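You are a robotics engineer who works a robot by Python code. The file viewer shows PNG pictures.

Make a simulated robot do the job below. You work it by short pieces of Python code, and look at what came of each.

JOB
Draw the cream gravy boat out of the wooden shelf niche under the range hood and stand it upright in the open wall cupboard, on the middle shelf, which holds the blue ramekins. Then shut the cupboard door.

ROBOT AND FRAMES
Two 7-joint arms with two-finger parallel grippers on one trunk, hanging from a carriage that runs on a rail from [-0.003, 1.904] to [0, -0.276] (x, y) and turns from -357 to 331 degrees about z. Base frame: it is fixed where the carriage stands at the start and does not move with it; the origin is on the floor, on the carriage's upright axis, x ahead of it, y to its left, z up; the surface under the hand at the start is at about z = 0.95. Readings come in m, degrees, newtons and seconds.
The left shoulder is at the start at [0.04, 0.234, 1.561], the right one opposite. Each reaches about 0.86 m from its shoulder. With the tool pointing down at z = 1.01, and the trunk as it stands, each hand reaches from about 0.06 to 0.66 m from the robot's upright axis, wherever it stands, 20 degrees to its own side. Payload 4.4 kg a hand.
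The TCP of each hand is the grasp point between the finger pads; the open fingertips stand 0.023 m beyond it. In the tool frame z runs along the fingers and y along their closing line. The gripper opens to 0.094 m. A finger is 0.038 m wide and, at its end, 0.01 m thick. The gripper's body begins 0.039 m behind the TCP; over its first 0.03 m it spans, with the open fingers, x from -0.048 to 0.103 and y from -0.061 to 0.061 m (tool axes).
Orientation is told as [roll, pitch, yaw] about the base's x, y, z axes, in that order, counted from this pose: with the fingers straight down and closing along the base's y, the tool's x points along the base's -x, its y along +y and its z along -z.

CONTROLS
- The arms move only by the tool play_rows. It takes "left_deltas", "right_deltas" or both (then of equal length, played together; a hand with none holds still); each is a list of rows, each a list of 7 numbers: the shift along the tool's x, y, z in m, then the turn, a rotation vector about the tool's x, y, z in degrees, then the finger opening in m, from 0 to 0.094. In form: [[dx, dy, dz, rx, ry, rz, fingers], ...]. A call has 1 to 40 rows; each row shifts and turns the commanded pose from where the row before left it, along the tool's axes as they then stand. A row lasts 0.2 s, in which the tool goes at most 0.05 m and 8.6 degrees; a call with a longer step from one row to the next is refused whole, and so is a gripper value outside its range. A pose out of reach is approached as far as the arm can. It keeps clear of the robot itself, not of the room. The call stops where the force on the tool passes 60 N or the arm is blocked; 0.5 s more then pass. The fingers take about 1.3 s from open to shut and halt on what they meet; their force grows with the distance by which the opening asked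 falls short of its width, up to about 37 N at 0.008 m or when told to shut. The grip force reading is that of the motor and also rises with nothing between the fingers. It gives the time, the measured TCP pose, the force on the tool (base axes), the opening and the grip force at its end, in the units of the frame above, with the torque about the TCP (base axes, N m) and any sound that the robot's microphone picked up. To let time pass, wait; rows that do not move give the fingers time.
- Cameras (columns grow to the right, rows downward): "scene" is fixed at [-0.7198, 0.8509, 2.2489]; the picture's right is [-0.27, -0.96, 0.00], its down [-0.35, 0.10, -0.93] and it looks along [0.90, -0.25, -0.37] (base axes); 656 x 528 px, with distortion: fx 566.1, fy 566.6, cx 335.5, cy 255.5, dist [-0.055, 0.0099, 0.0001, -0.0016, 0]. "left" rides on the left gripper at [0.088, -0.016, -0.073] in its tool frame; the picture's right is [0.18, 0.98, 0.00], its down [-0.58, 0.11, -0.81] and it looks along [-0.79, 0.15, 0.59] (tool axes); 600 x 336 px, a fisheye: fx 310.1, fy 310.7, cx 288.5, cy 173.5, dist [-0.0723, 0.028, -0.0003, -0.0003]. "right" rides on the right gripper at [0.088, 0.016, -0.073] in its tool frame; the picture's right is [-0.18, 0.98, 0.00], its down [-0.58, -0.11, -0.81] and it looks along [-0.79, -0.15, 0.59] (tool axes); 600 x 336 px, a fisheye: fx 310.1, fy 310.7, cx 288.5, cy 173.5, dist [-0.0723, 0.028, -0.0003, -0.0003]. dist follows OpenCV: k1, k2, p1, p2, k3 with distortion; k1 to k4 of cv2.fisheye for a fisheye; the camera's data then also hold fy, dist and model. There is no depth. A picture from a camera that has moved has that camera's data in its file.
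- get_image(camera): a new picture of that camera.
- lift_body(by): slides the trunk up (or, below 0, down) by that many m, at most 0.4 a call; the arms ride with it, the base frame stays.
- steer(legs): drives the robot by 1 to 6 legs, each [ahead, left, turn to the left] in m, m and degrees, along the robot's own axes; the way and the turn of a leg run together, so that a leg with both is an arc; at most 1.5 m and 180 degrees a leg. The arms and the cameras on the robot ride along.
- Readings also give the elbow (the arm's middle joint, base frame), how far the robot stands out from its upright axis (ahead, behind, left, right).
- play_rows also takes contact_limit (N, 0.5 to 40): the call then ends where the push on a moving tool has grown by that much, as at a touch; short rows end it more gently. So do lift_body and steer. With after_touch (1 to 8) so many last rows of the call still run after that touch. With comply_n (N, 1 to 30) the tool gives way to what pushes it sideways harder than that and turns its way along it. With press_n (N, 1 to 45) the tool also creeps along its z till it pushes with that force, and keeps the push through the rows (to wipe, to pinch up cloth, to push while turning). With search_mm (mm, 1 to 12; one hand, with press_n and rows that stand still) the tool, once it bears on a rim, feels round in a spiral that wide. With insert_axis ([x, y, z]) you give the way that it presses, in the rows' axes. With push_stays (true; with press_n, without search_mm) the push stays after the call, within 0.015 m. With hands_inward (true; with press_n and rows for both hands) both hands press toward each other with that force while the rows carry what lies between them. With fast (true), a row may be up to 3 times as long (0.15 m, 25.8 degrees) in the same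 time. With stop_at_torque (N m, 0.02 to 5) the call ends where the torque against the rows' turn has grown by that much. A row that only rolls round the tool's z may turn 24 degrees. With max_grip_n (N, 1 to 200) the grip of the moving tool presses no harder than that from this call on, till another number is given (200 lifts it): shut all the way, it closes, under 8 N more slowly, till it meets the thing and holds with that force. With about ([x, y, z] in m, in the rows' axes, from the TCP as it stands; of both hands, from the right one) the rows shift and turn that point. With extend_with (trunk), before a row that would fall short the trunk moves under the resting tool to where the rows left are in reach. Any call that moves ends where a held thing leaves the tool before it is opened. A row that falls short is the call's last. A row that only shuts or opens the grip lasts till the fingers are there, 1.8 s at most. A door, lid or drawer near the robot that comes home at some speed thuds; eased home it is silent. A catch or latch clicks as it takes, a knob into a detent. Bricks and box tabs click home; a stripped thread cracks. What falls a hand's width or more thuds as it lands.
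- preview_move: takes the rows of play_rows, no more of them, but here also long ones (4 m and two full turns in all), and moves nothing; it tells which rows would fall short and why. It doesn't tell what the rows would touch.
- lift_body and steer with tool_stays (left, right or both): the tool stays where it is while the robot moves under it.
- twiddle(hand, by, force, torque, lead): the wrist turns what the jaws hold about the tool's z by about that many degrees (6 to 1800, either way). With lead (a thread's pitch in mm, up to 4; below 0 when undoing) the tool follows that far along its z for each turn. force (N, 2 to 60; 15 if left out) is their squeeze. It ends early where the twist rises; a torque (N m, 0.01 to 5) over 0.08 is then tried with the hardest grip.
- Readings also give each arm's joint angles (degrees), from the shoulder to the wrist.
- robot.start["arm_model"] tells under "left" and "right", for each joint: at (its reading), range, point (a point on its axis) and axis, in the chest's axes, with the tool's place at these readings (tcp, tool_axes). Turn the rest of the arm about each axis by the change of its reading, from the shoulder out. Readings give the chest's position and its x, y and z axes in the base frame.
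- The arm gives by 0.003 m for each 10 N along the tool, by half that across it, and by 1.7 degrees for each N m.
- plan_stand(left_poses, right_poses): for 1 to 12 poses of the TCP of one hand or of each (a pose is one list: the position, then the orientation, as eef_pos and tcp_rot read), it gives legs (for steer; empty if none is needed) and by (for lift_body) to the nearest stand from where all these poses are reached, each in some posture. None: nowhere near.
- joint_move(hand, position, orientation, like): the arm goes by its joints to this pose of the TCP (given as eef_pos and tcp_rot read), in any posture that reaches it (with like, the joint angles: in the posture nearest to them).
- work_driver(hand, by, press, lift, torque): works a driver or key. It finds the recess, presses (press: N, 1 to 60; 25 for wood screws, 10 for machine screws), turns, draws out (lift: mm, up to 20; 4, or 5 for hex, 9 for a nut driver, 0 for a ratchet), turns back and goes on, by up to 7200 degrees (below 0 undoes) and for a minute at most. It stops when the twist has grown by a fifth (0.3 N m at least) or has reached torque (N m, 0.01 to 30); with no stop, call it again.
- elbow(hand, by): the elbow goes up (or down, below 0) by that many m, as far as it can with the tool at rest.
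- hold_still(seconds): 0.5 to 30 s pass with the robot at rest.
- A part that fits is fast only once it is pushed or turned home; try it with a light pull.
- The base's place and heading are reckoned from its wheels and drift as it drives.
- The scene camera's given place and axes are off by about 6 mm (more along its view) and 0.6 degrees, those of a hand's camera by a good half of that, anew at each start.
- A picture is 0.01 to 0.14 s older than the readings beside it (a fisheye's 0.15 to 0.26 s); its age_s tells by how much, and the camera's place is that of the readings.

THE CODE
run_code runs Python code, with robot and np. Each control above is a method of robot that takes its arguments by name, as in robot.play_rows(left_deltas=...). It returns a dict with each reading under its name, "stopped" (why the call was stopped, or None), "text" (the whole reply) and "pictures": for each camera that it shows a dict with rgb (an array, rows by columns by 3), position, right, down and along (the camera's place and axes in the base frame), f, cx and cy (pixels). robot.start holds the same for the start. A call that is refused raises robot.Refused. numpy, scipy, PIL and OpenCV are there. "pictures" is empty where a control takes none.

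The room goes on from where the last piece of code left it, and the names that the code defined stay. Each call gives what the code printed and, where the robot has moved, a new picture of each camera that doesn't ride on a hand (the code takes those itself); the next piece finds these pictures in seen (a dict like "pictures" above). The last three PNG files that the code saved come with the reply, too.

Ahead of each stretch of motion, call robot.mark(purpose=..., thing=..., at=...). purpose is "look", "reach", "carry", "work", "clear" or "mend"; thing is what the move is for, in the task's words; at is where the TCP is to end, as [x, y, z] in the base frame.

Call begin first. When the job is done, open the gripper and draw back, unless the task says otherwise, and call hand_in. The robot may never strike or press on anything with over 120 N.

Request:
begin()

```text
The code runs in /workdir/runs/start0.
clock: 0.0
left_eef_pos: [0.257, 0.2794, 1.6995]
left_tcp_rot: [0.0, 0.1, 0.1]
left_ft_force: [-0.9, 0.3, -0.1]
left_ft_torque: [0.0, 0.03, -0.02]
left_opening: 0.094
left_grasp_force: 0.0
left_joint angles: [7.9, 129.8, 34.7, 126.4, -33.3, 93.5, -131.3]
left_elbow: [0.0301, 0.5126, 1.8135]
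right_eef_pos: [0.4479, 0.0302, 1.7401]
right_tcp_rot: [0.0, 0.0, 0.0]
right_ft_force: [0.3, -0.6, 0.4]
right_ft_torque: [0.02, 0.0, -0.01]
right_opening: 0.0942
right_grasp_force: 0.1
right_joint angles: [123.2, 7.8, -79.4, 75.3, 120.0, -110.9, 76.3]
right_elbow: [0.3495, -0.257, 1.7711]
trunk travel left (down, up): [-0.698, 0.072]
robot x, y, heading: [0.0022, -0.0003, -0.1]
stands out: [0.496, 0.094, 0.593, 0.328]
chest position: [0.0005, -0.0011, 1.5613]
chest axes: [[1.0, 0.0, 0.0], [0.0, 1.0, 0.0], [0.0, 0.0, 1.0]]
at 0 s; pictures: scene
```

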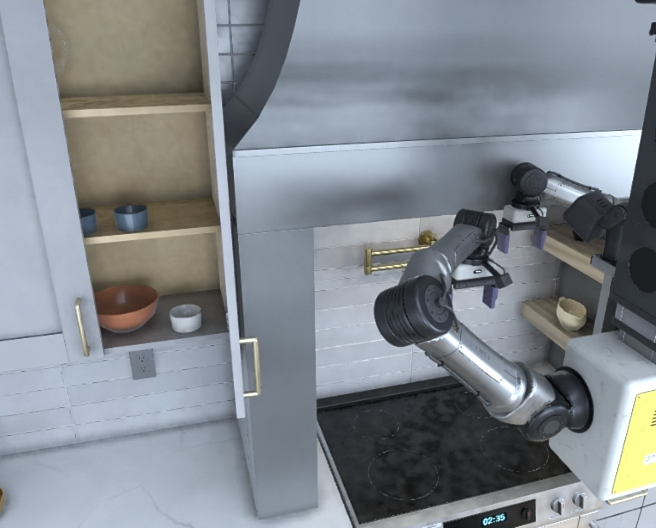

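```python
from PIL import Image
import json
print(robot.start.keys())
print(robot.start['arm_model'])
print(robot.start['text'])
def save(p,name,scale=1):
    im=Image.fromarray(p['rgb'])
    if scale!=1: im=im.resize((int(im.width*scale),int(im.height*scale)),Image.LANCZOS)
    im.save(name)
P0={}
for c in ['scene','left','right']:
    r=robot.get_image(camera=c)
    p=r['pictures'][c]; P0[c]=p
    print({k:v for k,v in p.items() if k!='rgb'})
    save(p,c+'.png',2)
```

```text
dict_keys(['stopped', 'text', 'clock', 'left_eef_pos', 'left_tcp_rot', 'left_ft_force', 'left_ft_torque', 'left_opening', 'left_grasp_force', 'left_joint angles', 'left_elbow', 'right_eef_pos', 'right_tcp_rot', 'right_ft_force', 'right_ft_torque', 'right_opening', 'right_grasp_force', 'right_joint angles', 'right_elbow', 'trunk travel left (down, up)', 'robot x, y, heading', 'stands out', 'chest position', 'chest axes', 'pictures', 'arm_model'])
{'left': {'at': [7.86, 129.8, 34.68, 126.44, -33.31, 93.55, -131.33], 'range': [[-66.0, 170.0], [-23.0, 147.0], [-147.0, 147.0], [2.0, 144.0], [-164.0, 164.0], [-115.0, 115.0], [-172.0, 172.0]], 'point': [[0.04, 0.1614, 0.0], [0.04, 0.2344, 0.0], [0.0302, 0.3207, 0.0713], [0.0308, 0.5107, 0.2545], [0.1113, 0.4452, 0.2871], [0.2573, 0.2793, 0.3008], [0.2573, 0.2793, 0.2458]], 'axis': [[0.0, -1.0, 0.0], [0.9906, 0.0, 0.1367], [0.0875, -0.7683, -0.6341], [0.6499, 0.5264, -0.5481], [-0.6593, 0.7493, -0.0621], [0.7508, 0.6605, 0.0], [-0.0001, 0.0002, 1.0]], 'slides': [False, False, False, False, False, False, False], 'tcp': [0.2573, 0.2793, 0.1388], 'tool_axes': [[-1.0, -0.0002, -0.0001], [-0.0002, 1.0, -0.0002], [0.0001, -0.0002, -1.0]]}, 'right': {'at': [123.19, 7.82, -79.41, 75.3, 120.0, -110.92, 76.3], 'range': [[-66.0, 170.0], [-23.0, 147.0], [-147.0, 147.0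], [2.0, 144.0], [-164.0, 164.0], [-115.0, 115.0], [-172.0, 172.0]], 'point': [[0.04, -0.1614, 0.0], [0.04, -0.2343, 0.0], [0.1331, -0.2496, 0.0609], [0.3508, -0.2548, 0.2102], [0.3989, -0.1721, 0.262], [0.4478, 0.0287, 0.3411], [0.4478, 0.0287, 0.2861]], 'axis': [[0.0, -1.0, 0.0], [0.5474, 0.0, -0.8369], [0.8291, -0.136, 0.5423], [-0.559, -0.1821, 0.8089], [0.2212, 0.9075, 0.3571], [0.9716, -0.2368, -0.0001], [0.0, 0.0002, -1.0]], 'slides': [False, False, False, False, False, False, False], 'tcp': [0.4478, 0.0287, 0.1791], 'tool_axes': [[-1.0, 0.0, 0.0], [0.0, 1.0, 0.0002], [0.0, 0.0002, -1.0]]}}
clock: 0.0
left_eef_pos: [0.257, 0.2794, 1.6995]
left_tcp_rot: [0.0, 0.1, 0.1]
left_ft_force: [-0.9, 0.3, -0.1]
left_ft_torque: [0.0, 0.03, -0.02]
left_opening: 0.094
left_grasp_force: 0.0
left_joint angles: [7.9, 129.8, 34.7, 126.4, -33.3, 93.5, -131.3]
left_elbow: [0.0301, 0.5126, 1.8135]
right_eef_pos: [0.4479, 0.0302, 1.7401]
right_tcp_rot: [0.0, 0.0, 0.0]
right_ft_force: [0.3, -0.6, 0.4]
right_ft_torque: [0.02, 0.0, -0.01]
right_opening: 0.0942
right_grasp_force: 0.1
right_joint angles: [123.2, 7.8, -79.4, 75.3, 120.0, -110.9, 76.3]
right_elbow: [0.3495, -0.257, 1.7711]
trunk travel left (down, up): [-0.698, 0.072]
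robot x, y, heading: [0.0022, -0.0003, -0.1]
stands out: [0.496, 0.094, 0.593, 0.328]
chest position: [0.0005, -0.0011, 1.5613]
chest axes: [[1.0, 0.0, 0.0], [0.0, 1.0, 0.0], [0.0, 0.0, 1.0]]
{'position': array([-0.7198,  0.8509,  2.2489]), 'right': array([-0.2709, -0.9626,  0.    ]), 'down': array([-0.3526,  0.0993, -0.9305]), 'along': array([ 0.8957, -0.2521, -0.3663]), 'f': 566.1, 'cx': 335.5, 'cy': 255.5, 'fy': 566.6, 'dist': array([-0.055 ,  0.0099,  0.0001, -0.0016,  0.    ]), 'model': 'radial', 'age_s': 0.023}
{'position': array([0.1682, 0.2637, 1.7742]), 'right': array([-0.1839,  0.983 , -0.0012]), 'down': array([0.5812, 0.1096, 0.8064]), 'along': array([ 0.7928,  0.1476, -0.5914]), 'f': 310.1, 'cx': 288.5, 'cy': 173.5, 'fy': 310.7, 'dist': array([-0.0723,  0.028 , -0.0003, -0.0003]), 'model': 'fisheye', 'age_s': 0.229}
{'position': array([0.3593, 0.0449, 1.8134]), 'right': array([ 1.840e-01,  9.829e-01, -1.000e-04]), 'down': array([ 0.5815, -0.1087,  0.8063]), 'along': array([ 0.7924, -0.1484, -0.5916]), 'f': 310.1, 'cx': 288.5, 'cy': 173.5, 'fy': 310.7, 'dist': array([-0.0723,  0.028 , -0.0003, -0.0003]), 'model': 'fisheye', 'age_s': 0.234}
at 0 s; pictures: scene.png, left.png, right.png
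```

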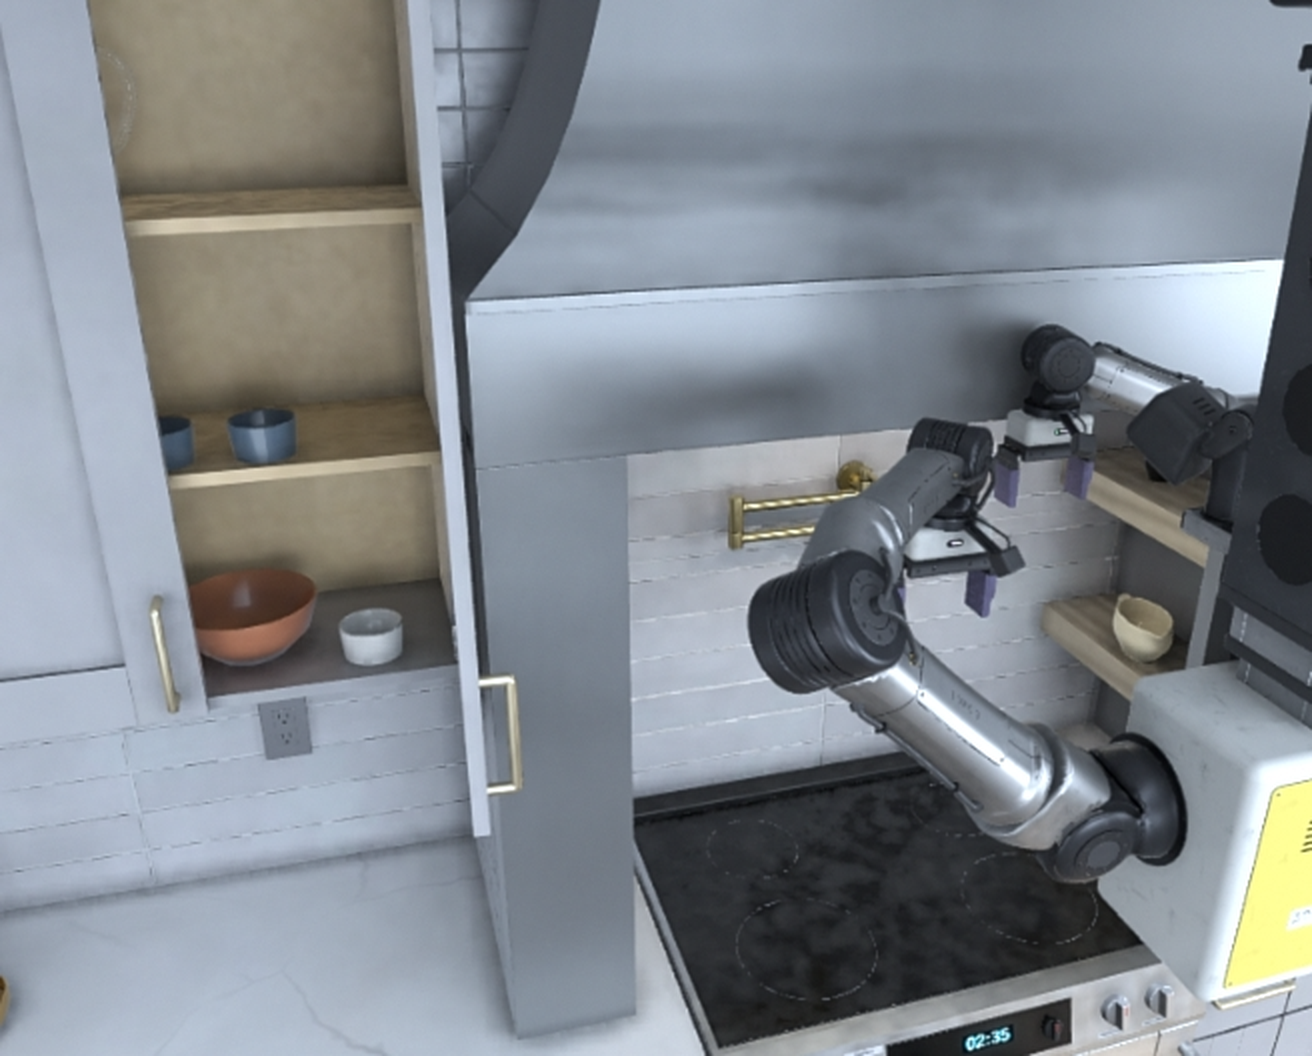

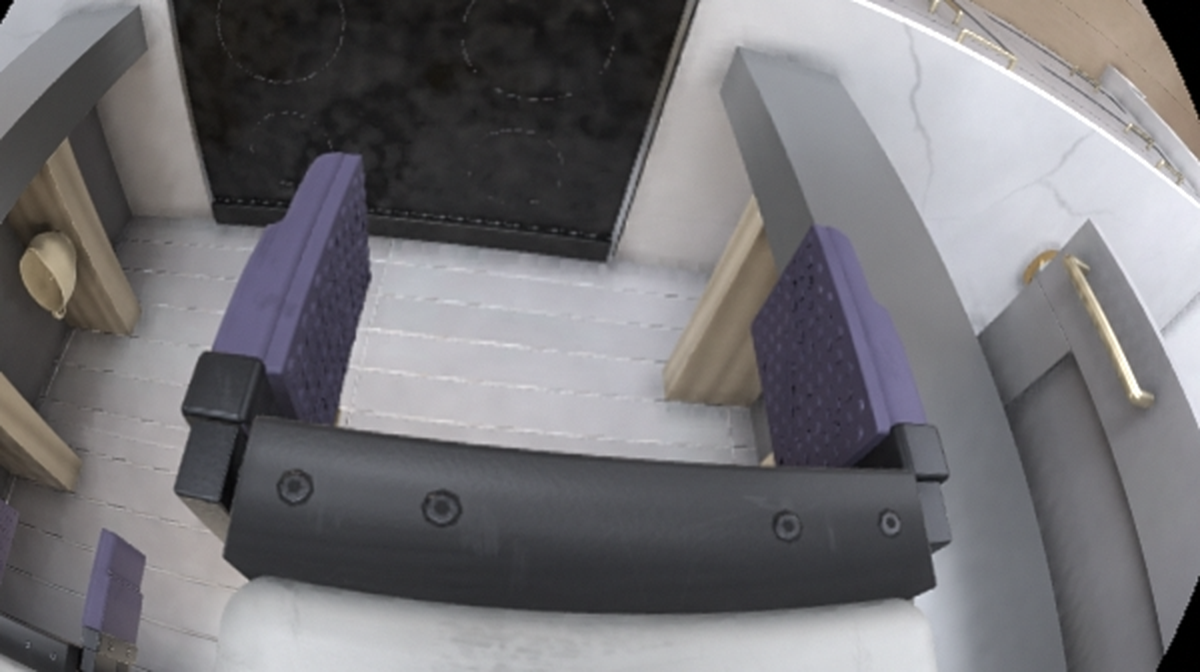

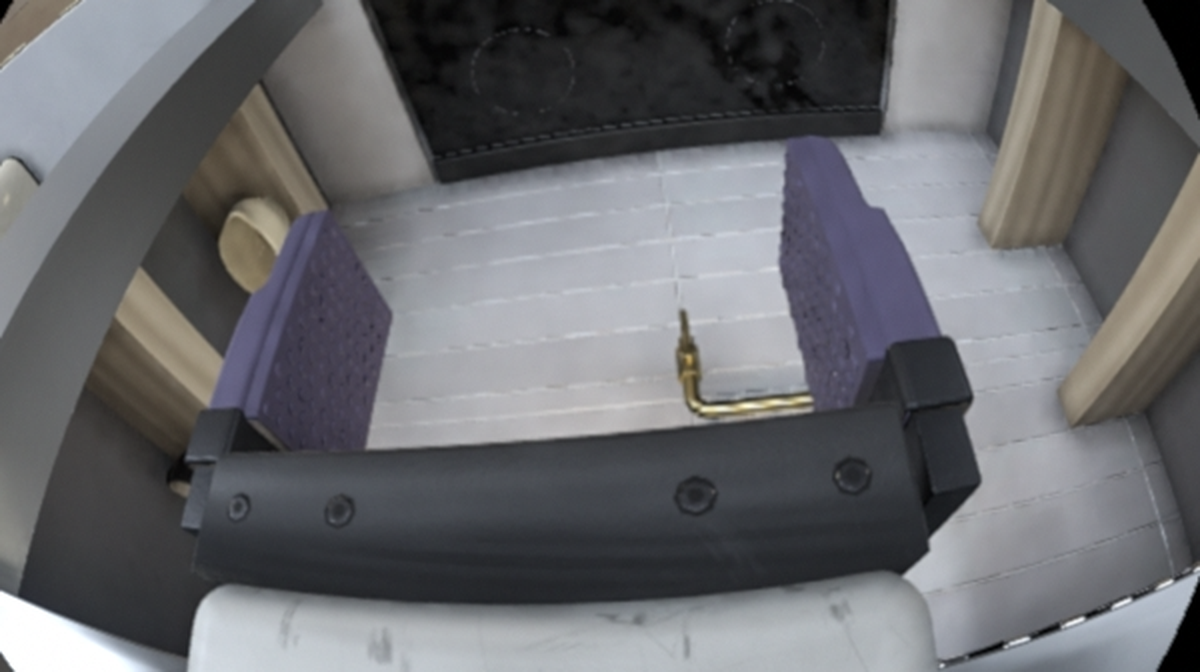

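```python
import cv2
from scipy.spatial.transform import Rotation as Rot
from PIL import ImageDraw
def K(p): return np.array([[p['f'],0,p['cx']],[0,p.get('fy',p['f']),p['cy']],[0,0,1.]])
def Rc(p): return np.array([p['right'],p['down'],p['along']]).T
def ray(p,u,v):
    pt=np.array([[[u,v]]],float)
    if p['model']=='fisheye': n=cv2.fisheye.undistortPoints(pt,K(p),np.array(p['dist'],float))[0,0]
    else: n=cv2.undistortPoints(pt,K(p),np.array(p['dist'],float))[0,0]
    d=Rc(p)@np.array([n[0],n[1],1.]); return np.array(p['position']),d/np.linalg.norm(d)
def proj(p,X):
    X=np.atleast_2d(np.array(X,float)); Xc=(X-np.array(p['position']))@Rc(p)
    if p['model']=='fisheye':
        r=np.hypot(Xc[:,0],Xc[:,1]); th=np.arctan2(r,Xc[:,2]); k=p['dist']
        td=th*(1+k[0]*th**2+k[1]*th**4+k[2]*th**6+k[3]*th**8)
        return np.c_[p['f']*td*Xc[:,0]/np.maximum(r,1e-9)+p['cx'],p['fy']*td*Xc[:,1]/np.maximum(r,1e-9)+p['cy']]
    return cv2.projectPoints(Xc,np.zeros(3),np.zeros(3),K(p),np.array(p['dist'],float))[0][:,0]
def tri(*obs):
    A=np.zeros((3,3));b=np.zeros(3);rs=[]
    for p,u,v in obs:
        o,d=ray(p,u,v);M=np.eye(3)-np.outer(d,d);A+=M;b+=M@o;rs.append((o,M))
    X=np.linalg.solve(A,b)
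    return X.round(4),[round(float(np.linalg.norm(M@(X-o))),4) for o,M in rs]
def hit(p,u,v,ax,val):
    o,d=ray(p,u,v);return (o+d*(val-o[ax])/d[ax]).round(4)
def crop(p,box,name,s=8,pts=None,grid=10):
    x0,y0,x1,y1=box
    im=Image.fromarray(p['rgb']).crop(box).resize(((x1-x0)*s,(y1-y0)*s),Image.BICUBIC)
    d=ImageDraw.Draw(im)
    for x in range((x0//grid+1)*grid,x1,grid):
        d.line([((x-x0+.5)*s,0),((x-x0+.5)*s,8)],fill='red'); d.text(((x-x0+.5)*s+2,8),str(x),fill='red')
    for y in range((y0//grid+1)*grid,y1,grid):
        d.line([(0,(y-y0+.5)*s),(8,(y-y0+.5)*s)],fill='red'); d.text((10,(y-y0+.5)*s-4),str(y),fill='red')
    if pts is not None:
        for u,v in pts:
            X,Y=(u-x0+.5)*s,(v-y0+.5)*s; d.ellipse([X-2,Y-2,X+2,Y+2],fill='lime')
    im.save(name)
crop(P0['scene'],(510,220,630,370),'a.png',7)
crop(P0['left'],(0,40,100,260),'b.png',5)
crop(P0['right'],(30,20,190,260),'c.png',4)
```

```text
at 0 s; pictures: a.png, b.png, c.png
```

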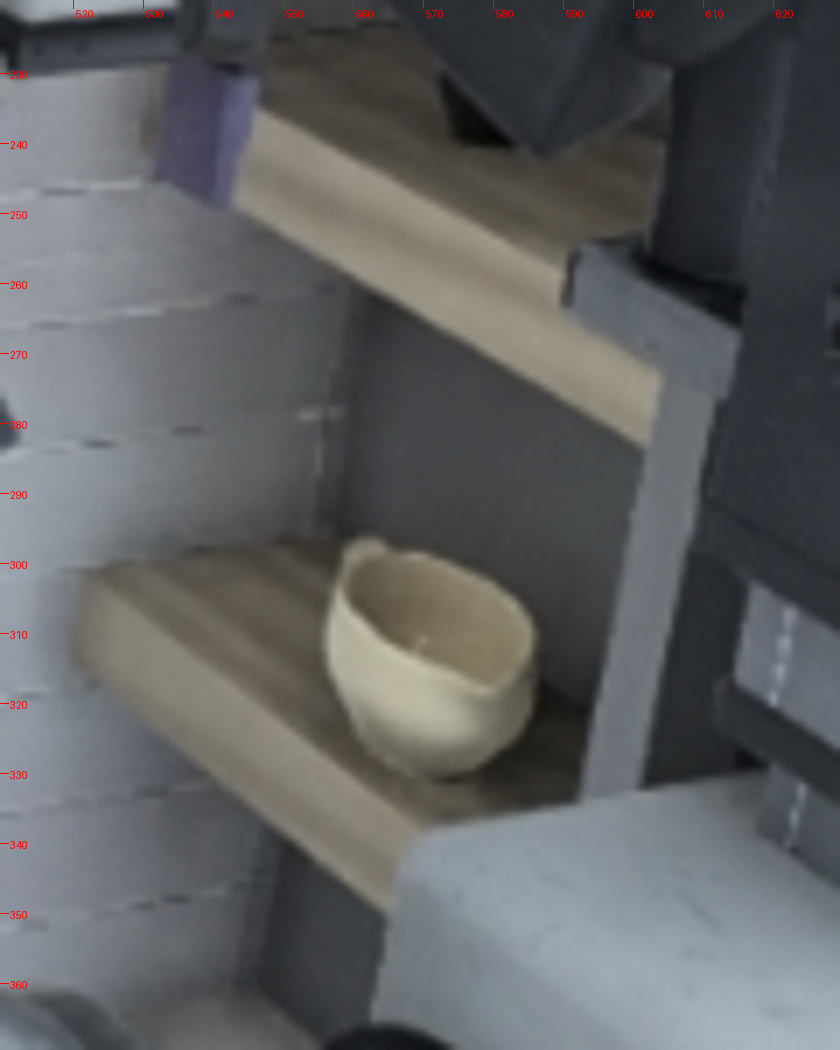

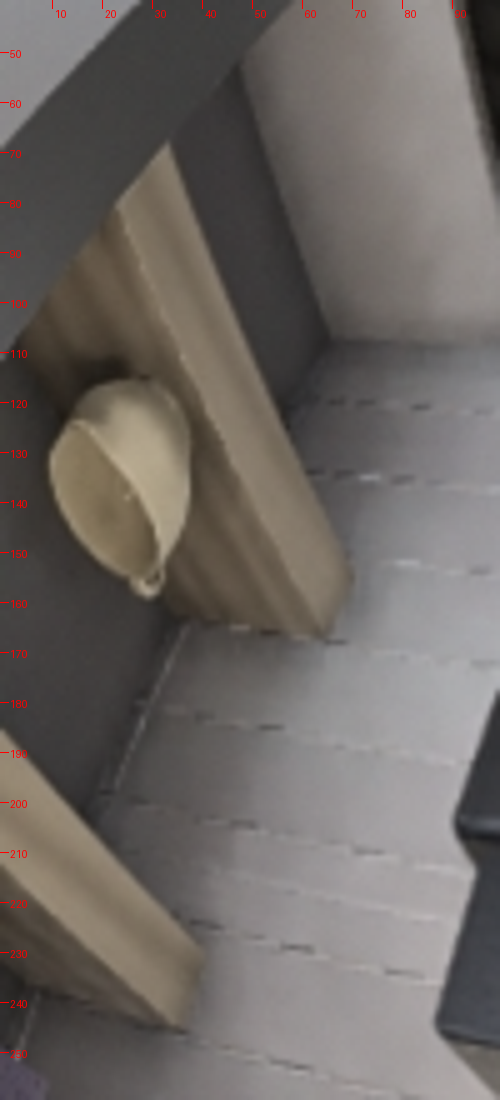

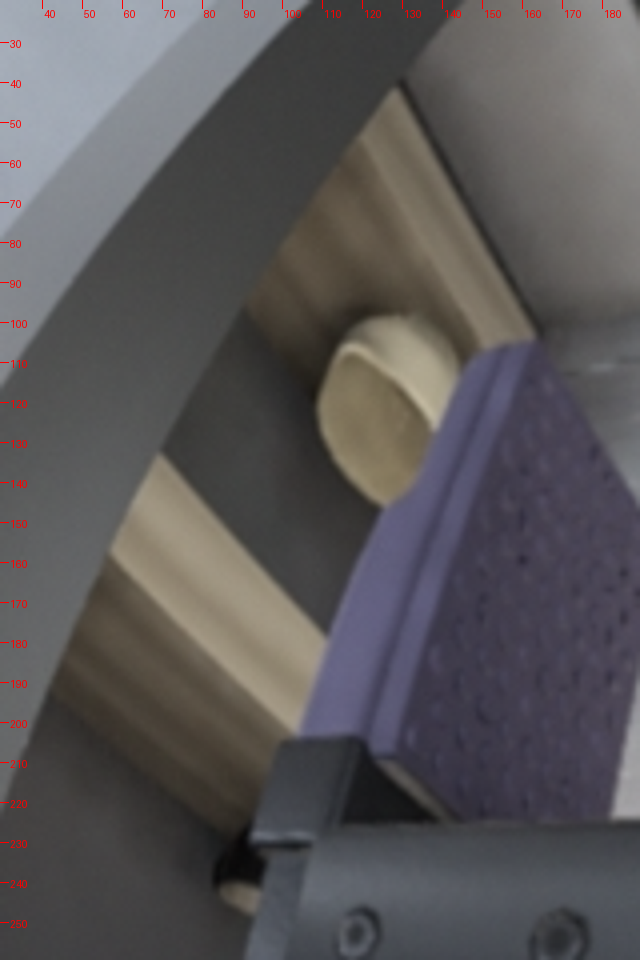

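```python
S,L,R=P0['scene'],P0['left'],P0['right']
print('spout',tri((S,579,318),(L,14.5,124),(R,116,106)))
print('spout SR',tri((S,579,318),(R,116,106)))
print('spout LR',tri((L,14.5,124),(R,116,106)))
print('handle',tri((S,561.5,297),(L,29,158)))
print('shelf top corner',tri((S,521.5,301.5),(L,64.5,167.5)))
print('shelf bottom corner',tri((S,520.5,314),(L,70,156)))
print('shelf back corner',tri((S,557,296),(L,35,164)))
print('upper top corner',tri((S,531,228),(L,36,245)))
print('upper bot corner',tri((S,530,242),(L,40.5,232)))
print('counter corner',tri((S,546.5,360),(L,65.5,107.5)))
print('left col foot front right',tri((S,317.5,507),(L,369.5,23.5)))
print('left col foot front left',tri((S,258,519),(L,419,37)))
print('door bottom corner',tri((S,244.5,417),(L,544.5,109.5)))
print('handle top',tri((S,255.5,340),(L,570,200)))
print('handle bot',tri((S,259,393),(L,535,130)))
print('cooktop back left',tri((L,305,130),(R,441,67)))
print('cooktop back right',tri((L,108,111),(R,221,91)))
print('left shelf',tri((L,333,199),(R,496,124)))
crop(S,(180,180,340,440),'a.png',4)
crop(L,(470,80,600,336),'b.png',4)
crop(S,(40,0,260,380),'c.png',3,grid=20)
```

```text
spout (array([ 0.6521, -0.3788,  1.3653]), [0.0085, 0.0114, 0.0036])
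spout SR (array([ 0.6439, -0.3691,  1.3805]), [0.0001, 0.0001])
spout LR (array([ 0.68  , -0.4197,  1.3267]), [0.0012, 0.0012])
handle (array([ 0.8169, -0.4264,  1.3556]), [0.0135, 0.0135])
shelf top corner (array([ 0.7232, -0.1886,  1.4223]), [0.0075, 0.0075])
shelf bottom corner (array([ 0.7729, -0.2277,  1.3485]), [0.0055, 0.0055])
shelf back corner (array([ 0.9351, -0.5036,  1.2967]), [0.0118, 0.0118])
upper top corner (array([ 1.1175, -0.4882,  1.5229]), [0.009, 0.009])
upper bot corner (array([ 1.0979, -0.4743,  1.473 ]), [0.0059, 0.0059])
counter corner (array([ 0.8611, -0.4385,  1.0744]), [0.0061, 0.0061])
left col foot front right (array([0.4942, 0.5609, 0.9705]), [0.0028, 0.0028])
left col foot front left (array([0.4932, 0.7322, 0.9681]), [0.0073, 0.0073])
door bottom corner (array([0.327 , 0.7642, 1.4536]), [0.0042, 0.0042])
handle top (array([0.3539, 0.7274, 1.63  ]), [0.0029, 0.0029])
handle bot (array([0.3545, 0.7257, 1.491 ]), [0.0046, 0.0046])
cooktop back left (array([0.9802, 0.478 , 0.9569]), [0.0001, 0.0001])
cooktop back right (array([ 0.9648, -0.3067,  0.9742]), [0.0013, 0.0013])
left shelf (array([0.979 , 0.5618, 1.2521]), [0.0002, 0.0002])
at 0 s; pictures: a.png, b.png, c.png
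```

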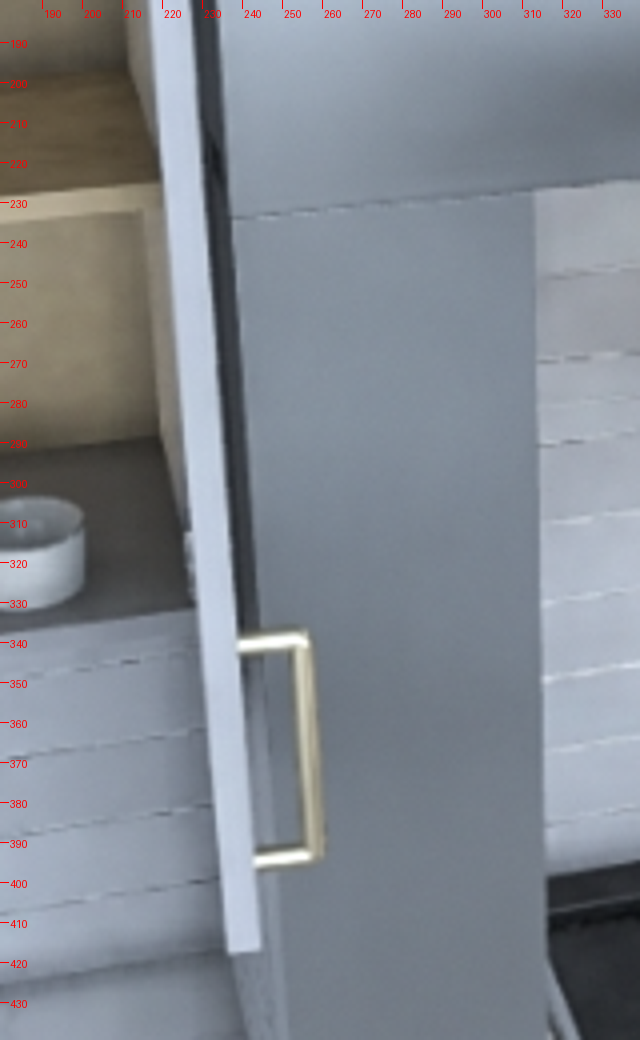

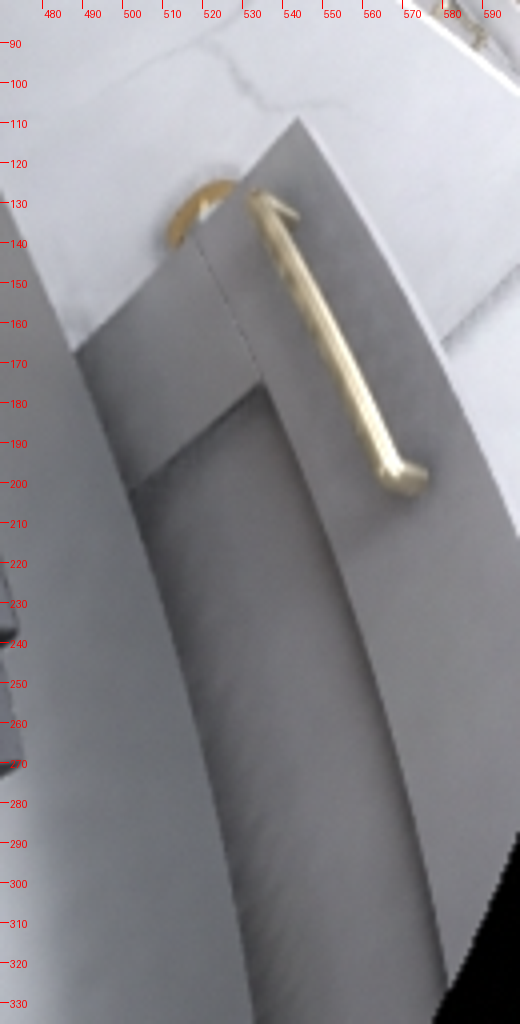

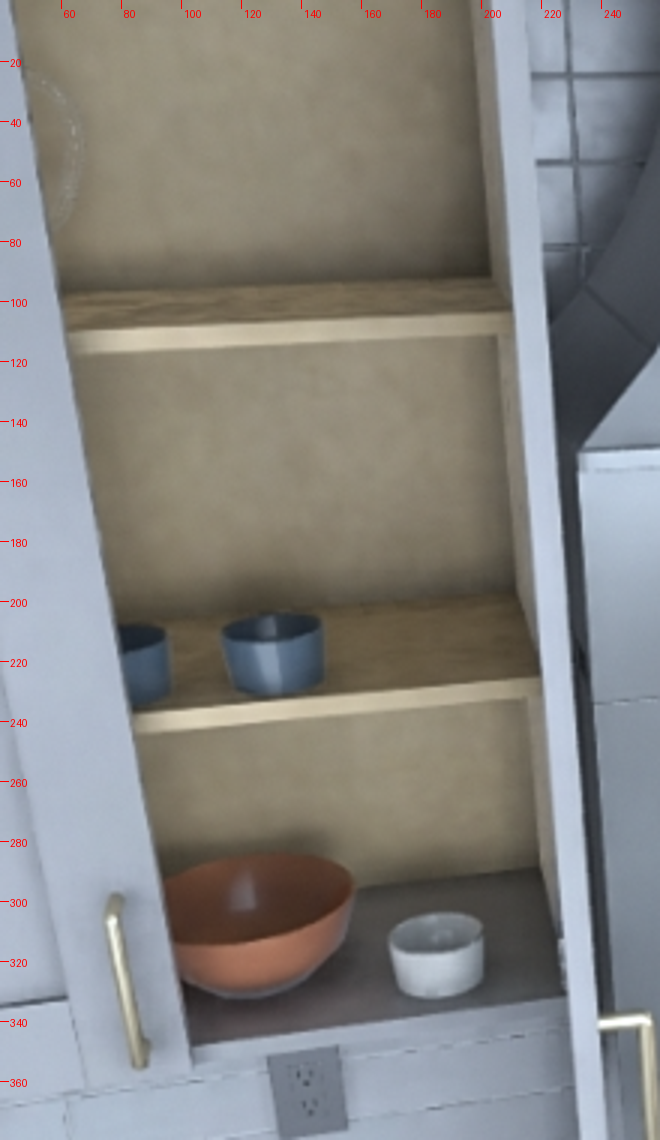

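```python
for xw in [0.98,1.0]:
  print('xw',xw)
  for n,o in dict(shelf_top=[(S,521.5,301.5),(L,64.5,167.5)],shelf_bot=[(S,520.5,314),(L,70,156)],shelf_back=[(S,557,296),(L,35,164)],up_top=[(S,531,228),(L,36,245)],up_bot=[(S,530,242),(L,40.5,232)],counter=[(S,546.5,360),(L,65.5,107.5)],lsh_top=[(L,333,199),(R,496,124)],lsh_back=[(R,531,122)],lup_top=[(R,536,214)],lup_bot=[(R,529,194)],lcounter=[(R,493,66)],cup_back=[(S,220,289),(S,211.5,198),(S,203,92)]).items():
    print(n,[hit(*a,0,xw) for a in o])
print('right col foot', hit(L,73,24,2,0.955),hit(L,69,3,2,0.955))
print('left col foot', hit(L,369.5,23.5,2,0.955),hit(L,361,46,2,0.955),hit(L,419,37,2,0.955),hit(S,317.5,507,2,.955),hit(S,258,519,2,.955))
print('hood beam', hit(S,313,227,0,0.51),hit(S,238,234,0,.51),hit(S,233,151,0,.51),hit(S,500,209,0,.51),hit(S,640,130,0,.51))
for z in [1.31,1.33,1.35]:
    print(z,'spout',hit(S,579,318,2,z),hit(L,14.5,124,2,z),hit(R,116,106,2,z))
    print(z,'handle',hit(S,561.5,297,2,z),hit(L,29,158,2,z))
for x in [0.66,0.68,0.70]:
    print(x,'cup front', hit(S,228,331,0,x),hit(S,103,347,0,x),hit(S,103,355,0,x),hit(S,219,225,0,x),hit(S,84,237,0,x),hit(S,210,103,0,x),hit(S,210,110,0,x))
```

```text
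xw 0.98
shelf_top [array([ 0.98  , -0.38  ,  1.2813]), array([ 0.98  , -0.39  ,  1.2519])]
shelf_bot [array([ 0.98  , -0.3832,  1.2263]), array([ 0.98  , -0.3888,  1.1996])]
shelf_back [array([ 0.98  , -0.5425,  1.2834]), array([ 0.98  , -0.5468,  1.2556])]
up_top [array([ 0.98  , -0.3787,  1.5828]), array([ 0.98  , -0.3882,  1.5547])]
up_bot [array([ 0.98  , -0.3824,  1.5274]), array([ 0.98  , -0.3864,  1.5077])]
counter [array([ 0.98  , -0.5421,  0.9884]), array([ 0.98  , -0.5515,  0.9522])]
lsh_top [array([0.98  , 0.5621, 1.2512]), array([0.98  , 0.5627, 1.2515])]
lsh_back [array([0.98  , 0.7162, 1.2527])]
lup_top [array([0.98  , 0.561 , 1.5612])]
lup_bot [array([0.98  , 0.5631, 1.5014])]
lcounter [array([0.98  , 0.7166, 0.9522])]
cup_back [array([0.98  , 0.7604, 1.4788]), array([0.98  , 0.7636, 1.783 ]), array([0.98  , 0.7639, 2.0953])]
xw 1.0
shelf_top [array([ 1.    , -0.3945,  1.2699]), array([ 1.    , -0.4061,  1.239 ])]
shelf_bot [array([ 1.    , -0.3978,  1.2143]), array([ 1.    , -0.4049,  1.1855])]
shelf_back [array([ 1.    , -0.5589,  1.272 ]), array([ 1.    , -0.5667,  1.2428])]
up_top [array([ 1.    , -0.3932,  1.575 ]), array([ 1.    , -0.4043,  1.5493])]
up_bot [array([ 1.    , -0.3969,  1.5189]), array([ 1.    , -0.4024,  1.5011])]
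counter [array([ 1.    , -0.5585,  0.9736]), array([ 1.    , -0.5716,  0.932 ])]
lsh_top [array([1.    , 0.5695, 1.2383]), array([1.    , 0.5794, 1.2334])]
lsh_back [array([1.    , 0.7378, 1.2347])]
lup_top [array([1.    , 0.5776, 1.5531])]
lup_bot [array([1.    , 0.5798, 1.4914])]
lcounter [array([1.    , 0.7383, 0.9244])]
cup_back [array([1.    , 0.7593, 1.4697]), array([1.    , 0.7625, 1.7775]), array([1.    , 0.7629, 2.0935])]
right col foot [ 0.5798 -0.3838  0.955 ] [ 0.498  -0.3842  0.955 ]
left col foot [0.4981 0.5644 0.955 ] [0.5819 0.5646 0.955 ] [0.4922 0.7334 0.955 ] [0.5121 0.5588 0.955 ] [0.5143 0.7345 0.955 ]
hood beam [0.51   0.5597 1.8238] [0.51   0.7352 1.8231] [0.51   0.7343 2.0125] [0.51   0.0629 1.8279] [ 0.51   -0.3445  2.0169]
1.31 spout [ 0.7545 -0.4679  1.31  ] [ 0.6999 -0.4441  1.31  ] [ 0.6902 -0.4366  1.31  ]
1.31 handle [ 0.9206 -0.5155  1.31  ] [ 0.8642 -0.4743  1.31  ]
1.33 spout [ 0.7231 -0.4399  1.33  ] [ 0.677  -0.4136  1.33  ] [ 0.6771 -0.4174  1.33  ]
1.33 handle [ 0.8857 -0.4864  1.33  ] [ 0.8342 -0.4425  1.33  ]
1.35 spout [ 0.6917 -0.4118  1.35  ] [ 0.6541 -0.3831  1.35  ] [ 0.6639 -0.3983  1.35  ]
1.35 handle [ 0.8507 -0.4573  1.35  ] [ 0.8042 -0.4107  1.35  ]
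0.66 cup front [0.66   0.7655 1.4969] [0.66   1.0872 1.497 ] [0.66   1.0907 1.4736] [0.66   0.7669 1.7995] [0.66   1.0869 1.7987] [0.66   0.7663 2.0989] [0.66   0.7675 2.0829]
0.68 cup front [0.68   0.7643 1.486 ] [0.68   1.0906 1.4861] [0.68   1.0941 1.4624] [0.68   0.7657 1.793 ] [0.68   1.0903 1.7922] [0.68   0.765  2.0967] [0.68   0.7662 2.0805]
0.7 cup front [0.7    0.763  1.4751] [0.7    1.094  1.4752] [0.7    1.0976 1.4511] [0.7    0.7645 1.7865] [0.7    1.0938 1.7857] [0.7    0.7638 2.0945] [0.7    0.765  2.0781]
at 0 s; pictures: none, as the robot has not moved
```

```python
crop(S,(548,288,598,338),'a.png',16,grid=5)
crop(L,(0,108,50,166),'b.png',16,grid=5)
crop(R,(100,90,156,152),'c.png',15,grid=5)
r=robot.preview_move(right_deltas=[[0,0,0.2,0,0,0,0.094]])
print(r)
```

```text
{'stopped': None, 'text': 'every row is in reach', 'every row is in reach': '', 'pictures': {}}
at 0 s; pictures: scene, a.png, b.png, c.png
```

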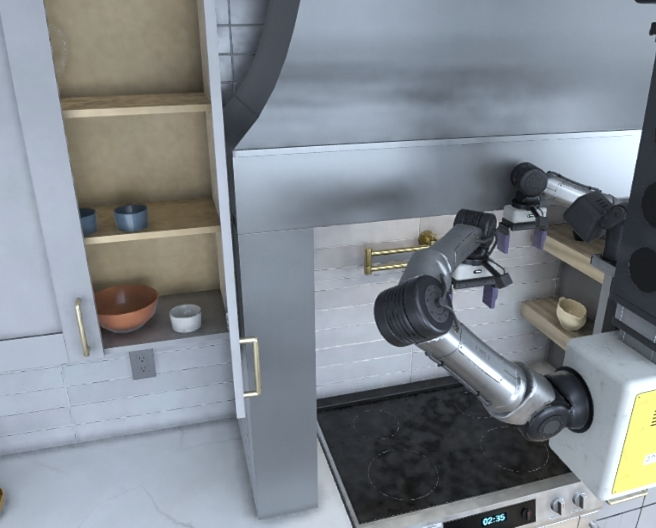

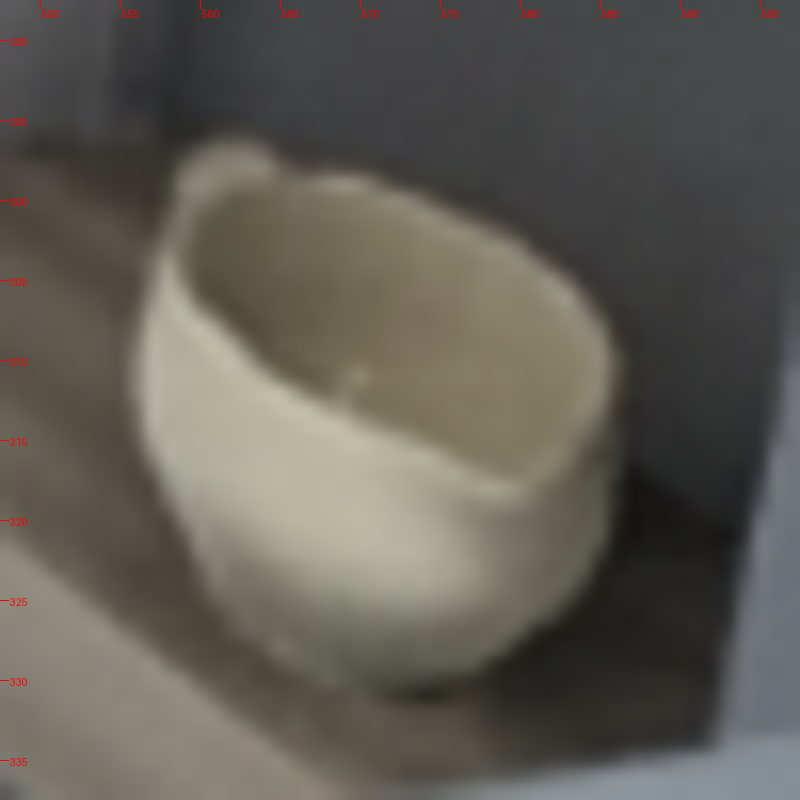

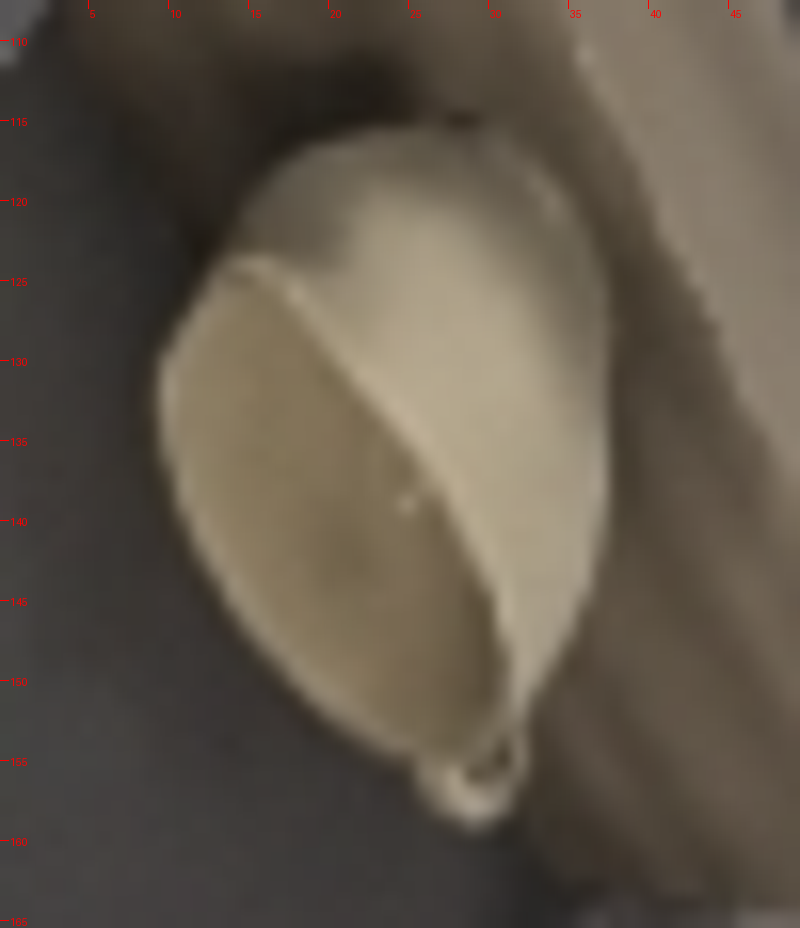

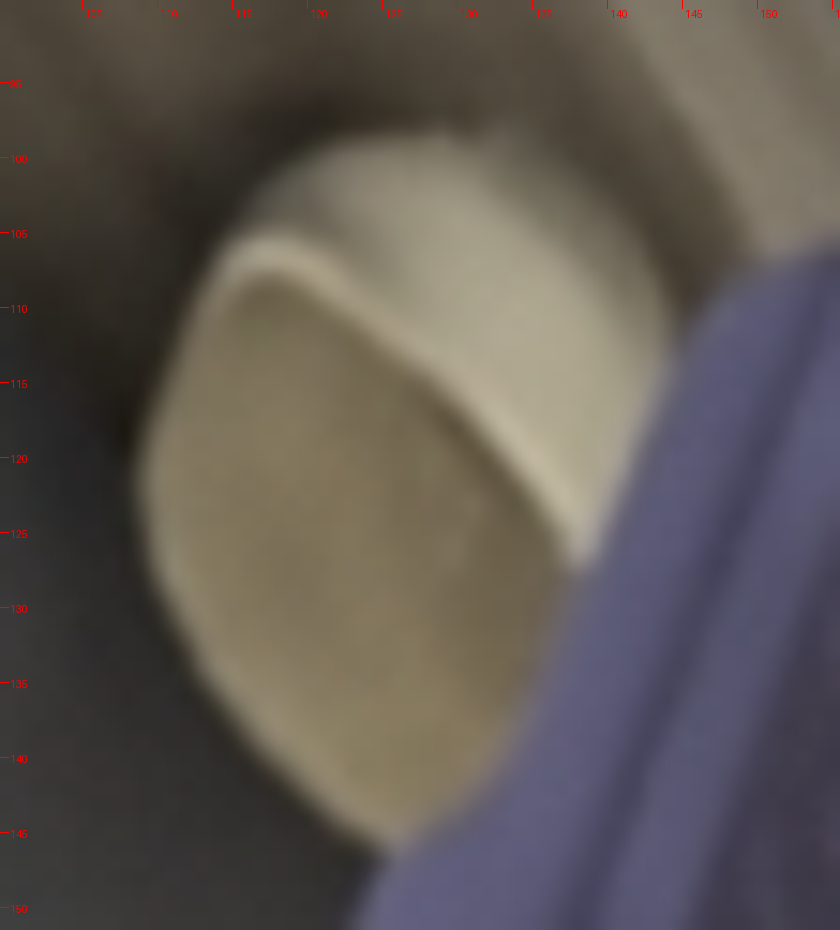

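```python
from scipy.optimize import least_squares
def adj(p,v):
    q=dict(p); Rr=Rot.from_rotvec(v[:3]).as_matrix()
    for k in ['right','down','along']: q[k]=Rr@np.array(p[k])
    q['position']=np.array(p['position'])+v[3:6]; return q
init=dict(xw=.98,ysr=-.388,ybr=-.546,ysl=.562,ybl=.716,zc=.95,z1t=1.252,z1b=1.2,z2t=1.555,z2b=1.503,xp=.5,xp2=.58,yo=.734,dx=.327,dy=.764,dz=1.45,hx=.354,hy=.727,hz1=1.49,hz2=1.63,ckl=.478,ckr=-.31,ckz=.96,ckx=.975,sx=.68,sy=-.42,sz=1.327,zb=1.81)
names=list(init)
obs=[('S',521.5,301.5,'xw','ysr','z1t'),('L',64.5,167.5,'xw','ysr','z1t'),('S',520.5,314,'xw','ysr','z1b'),('L',70,156,'xw','ysr','z1b'),
('S',557,296,'xw','ybr','z1t'),('L',35,164,'xw','ybr','z1t'),('S',531,228,'xw','ysr','z2t'),('L',36,245,'xw','ysr','z2t'),('S',530,242,'xw','ysr','z2b'),('L',40.5,232,'xw','ysr','z2b'),
('S',546.5,360,'xw','ybr','zc'),('L',65.5,107.5,'xw','ybr','zc'),('L',333,199,'xw','ysl','z1t'),('R',496,124,'xw','ysl','z1t'),('R',531,122,'xw','ybl','z1t'),('R',536,214,'xw','ysl','z2t'),('R',529,194,'xw','ysl','z2b'),('R',493,66,'xw','ybl','zc'),
('L',73,24,'xp2','ysr','zc'),('L',69,3,'xp','ysr','zc'),('L',369.5,23.5,'xp','ysl','zc'),('L',361,46,'xp2','ysl','zc'),('L',419,37,'xp','yo','zc'),('S',317.5,507,'xp','ysl','zc'),('S',258,519,'xp','yo','zc'),
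('S',313,227,'xp','ysl','zb'),('S',237.5,233.5,'xp','yo','zb'),
('S',244.5,417,'dx','dy','dz'),('L',544,109,'dx','dy','dz'),('S',255.5,339,'hx','hy','hz2'),('L',569,199,'hx','hy','hz2'),('S',258.5,393,'hx','hy','hz1'),('L',534,129,'hx','hy','hz1'),
('L',305,130,'ckx','ckl','ckz'),('R',441,67,'ckx','ckl','ckz'),('L',108,111,'ckx','ckr','ckz'),('R',221,91,'ckx','ckr','ckz'),
('S',579.5,318,'sx','sy','sz'),('L',14.7,123.8,'sx','sy','sz'),('R',116.5,106.3,'sx','sy','sz')]
def res(v):
    cams={k:adj(p,v[6*i:6*i+6]) for i,(k,p) in enumerate(zip('SLR',(S,L,R)))}
    g=dict(zip(names,v[18:])); out=[]
    for c,u,w,a,b,d in obs: out+=list((proj(cams[c],[g[a],g[b],g[d]])[0]-[u,w])/0.8)
    for i,s in enumerate([1,.6,.6]): out+=list(v[6*i:6*i+3]/np.radians(.45*s))+list(v[6*i+3:6*i+6]/(.005*s))
    return np.array(out)
sol=least_squares(res,np.r_[np.zeros(18),list(init.values())],loss='soft_l1')
v=sol.x; print(dict(zip(names,v[18:].round(4).tolist()))); print(np.degrees(v[[0,1,2,6,7,8,12,13,14]]).round(2),v[[3,4,5,9,10,11,15,16,17]].round(4)); print(np.abs(res(v)).max(),res(v).std())
vS=v[:6].copy();vL=v[6:12].copy();vR=v[12:18].copy()
S2,L2,R2=adj(S,vS),adj(L,vL),adj(R,vR)
rimS=[(579.5,318),(575,316),(570,313.5),(564,310.5),(559.5,306),(558.5,302),(562,298.5),(569,298.8),(575,300.5),(580,303),(584,307),(585.5,311),(583,315.5)]
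rimL=[(14.7,123.8),(18,126),(22,131.5),(27,138),(30.5,144),(31.5,151),(29,154.5),(25,154.3),(19,151),(14,145),(11,139),(9.8,132),(12,127)]
rimR=[(116.5,106.3),(121,108.5),(126,112.5),(131,116),(135,121),(138.5,126),(125,145.5),(118,140),(113,133),(110,126),(109.5,120),(112,112)]
import matplotlib; matplotlib.use('Agg'); import matplotlib.pyplot as plt
fig,ax=plt.subplots(1,3,figsize=(15,5))
for a,z in zip(ax,[1.32,1.33,1.34]):
    for p,rm,c in [(S2,rimS,'r'),(L2,rimL,'g'),(R2,rimR,'b')]:
        X=np.array([hit(p,u,w,2,z) for u,w in rm]); a.plot(X[:,0],X[:,1],c+'.-')
    a.set_aspect('equal');a.grid();a.set_title(z)
plt.tight_layout();plt.savefig('a.png')
```

```text
{'xw': 0.981, 'ysr': -0.3916, 'ybr': -0.5558, 'ysl': 0.5623, 'ybl': 0.7168, 'zc': 0.9507, 'z1t': 1.2516, 'z1b': 1.1983, 'z2t': 1.5577, 'z2b': 1.5025, 'xp': 0.4962, 'xp2': 0.582, 'yo': 0.736, 'dx': 0.3257, 'dy': 0.7664, 'dz': 1.4456, 'hx': 0.3537, 'hy': 0.7277, 'hz1': 1.4821, 'hz2': 1.6241, 'ckl': 0.4727, 'ckr': -0.3119, 'ckz': 0.9669, 'ckx': 0.9708, 'sx': 0.6764, 'sy': -0.4135, 'sz': 1.3321, 'zb': 1.8162}
[ 0.27  0.5  -0.25 -0.07  0.04 -0.03 -0.01 -0.   -0.01] [ 0.0012  0.0019  0.0001 -0.0007 -0.0007  0.0006  0.0002  0.0001 -0.0006]
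1.9309784038351552 0.5070439527462908
Traceback (most recent call last):
  File "code6", line 30, in <module>
    import matplotlib; matplotlib.use('Agg'); import matplotlib.pyplot as plt
    ^^^^^^^^^^^^^^^^^
ModuleNotFoundError: No module named 'matplotlib'
at 0 s; pictures: none, as the robot has not moved
```

```python
class Plot:
    def __init__(s,x0,x1,y0,y1,sc=3000,g=0.02):
        s.x0,s.x1,s.y0,s.y1,s.sc=x0,x1,y0,y1,sc
        s.im=Image.new('RGB',(int((x1-x0)*sc),int((y1-y0)*sc)),'white'); s.d=ImageDraw.Draw(s.im)
        for x in np.arange(np.ceil(x0/g)*g,x1,g): s.d.line([s.t(x,y0),s.t(x,y1)],fill=(220,220,220)); s.d.text((s.t(x,y1)[0]+2,2),'%.2f'%x,fill='black')
        for y in np.arange(np.ceil(y0/g)*g,y1,g): s.d.line([s.t(x0,y),s.t(x1,y)],fill=(220,220,220)); s.d.text((2,s.t(x0,y)[1]),'%.2f'%y,fill='black')
    def t(s,x,y): return (float((x-s.x0)*s.sc),float((s.y1-y)*s.sc))
    def line(s,X,c,w=1): s.d.line([s.t(*x[:2]) for x in X],fill=c,width=w)
    def pts(s,X,c,r=2):
        for x in X: a,b=s.t(*x[:2]); s.d.ellipse([a-r,b-r,a+r,b+r],fill=c)
    def circ(s,x,r,c): a,b=s.t(*x[:2]); r*=s.sc; s.d.ellipse([a-r,b-r,a+r,b+r],outline=c)
def hcat(ims,name):
    o=Image.new('RGB',(sum(i.width for i in ims),max(i.height for i in ims)),'white');x=0
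    for i in ims:o.paste(i,(x,0));x+=i.width
    o.save(name)
ims=[]
for z in [1.315,1.325,1.335]:
    pl=Plot(.65,.85,-.52,-.36,2400)
    for p,rm,c in [(S2,rimS,'red'),(L2,rimL,'green'),(R2,rimR,'blue')]:
        X=np.array([hit(p,u,w,2,z) for u,w in rm]); pl.line(np.r_[X,X[:1]],c); pl.pts(X,c)
    ims.append(pl.im)
hcat(ims,'a.png')
for x in [0.66,0.68,0.70]:
    print(x,'cup front', hit(S2,228,331,0,x),hit(S2,103,347,0,x),hit(S2,103,355,0,x),hit(S2,219,225,0,x),hit(S2,84,237,0,x),hit(S2,210,103,0,x),hit(S2,210,110,0,x))
print([hit(S2,*a,0,.97) for a in [(220,289),(211.5,198),(203,92)]])
print('left door handle',hit(S2,77.5,301,2,1.624),hit(S2,86,353,2,1.482), 'door corner',hit(S2,103,356,2,1.4456))
print('door edge',hit(S2,236.5,417.5,0,.3257),hit(S2,244.5,417,0,.3257),hit(S2,203,0,0,.3257),hit(S2,214,0,0,.3257))
```

```text
0.66 cup front [0.66   0.7645 1.4812] [0.66   1.0873 1.4836] [0.66   1.0909 1.46  ] [0.66   0.7647 1.786 ] [0.66   1.0852 1.7872] [0.66   0.7628 2.0863] [0.66   0.764  2.0703]
0.68 cup front [0.68   0.7632 1.4701] [0.68   1.0907 1.4725] [0.68   1.0944 1.4486] [0.68   0.7634 1.7793] [0.68   1.0885 1.7805] [0.68   0.7615 2.084 ] [0.68   0.7628 2.0677]
0.7 cup front [0.7    0.7619 1.459 ] [0.7    1.0941 1.4614] [0.7    1.0978 1.4371] [0.7    0.7621 1.7725] [0.7    1.0919 1.7738] [0.7    0.7602 2.0816] [0.7    0.7615 2.0651]
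[array([0.97  , 0.7586, 1.4654]), array([0.97  , 0.7606, 1.7696]), array([0.97  , 0.7596, 2.081 ])]
left door handle [0.6559 1.1259 1.624 ] [0.6434 1.1276 1.482 ] door corner [0.6799 1.0948 1.4456]
door edge [0.3257 0.7839 1.4478] [0.3257 0.7663 1.4454] [0.3257 0.7832 2.2944] [0.3257 0.765  2.2944]
at 0 s; pictures: a.png
```

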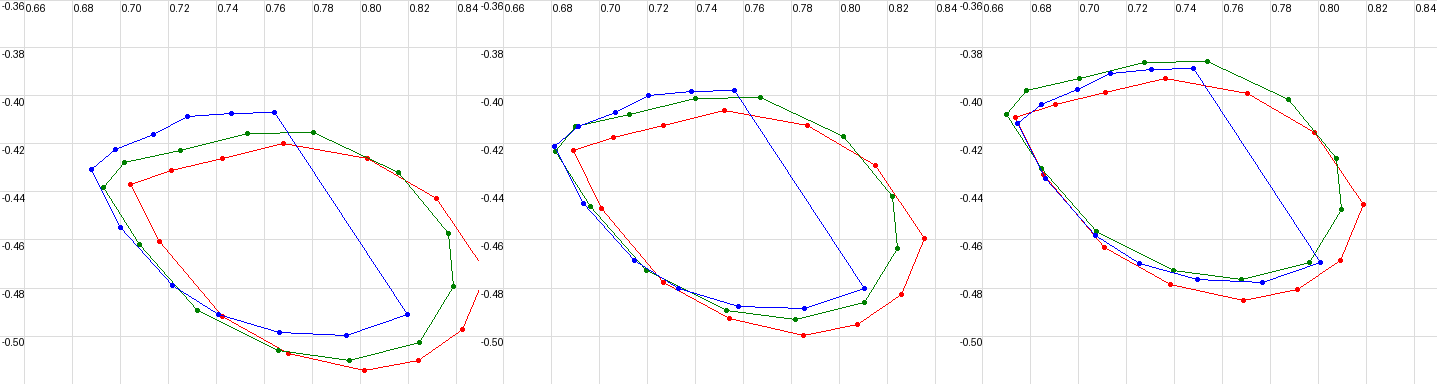

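```python
R0=np.array([[-1,0,0],[0,1,0],[0,0,-1.]])
def rpy2R(r): return Rot.from_euler('xyz',r,degrees=True).as_matrix()@R0
def R2rpy(Rm): return Rot.from_matrix(Rm@R0.T).as_euler('xyz',degrees=True)
st=robot.start
pts=[]
for h in ['left','right']:
    p=np.array(st[h+'_eef_pos']);Rm=rpy2R(st[h+'_tcp_rot'])
    loc=[[0,0,0],[0,0,-.162],[0,0,-.107],[.088,0.016*(1 if h=='right' else -1),-.073]]+[[x,y,z] for x in(-.048,.103) for y in(-.061,.061) for z in(-.039,-.069)]
    pts+=list(proj(S2,p+np.array(loc)@Rm.T))
crop(S,(430,150,580,320),'a.png',6,pts=pts)
crop(S,(360,140,656,500),'b.png',3,grid=20)
crop(L,(0,236,130,336),'c.png',7)
```

```text
at 0 s; pictures: a.png, b.png, c.png
```

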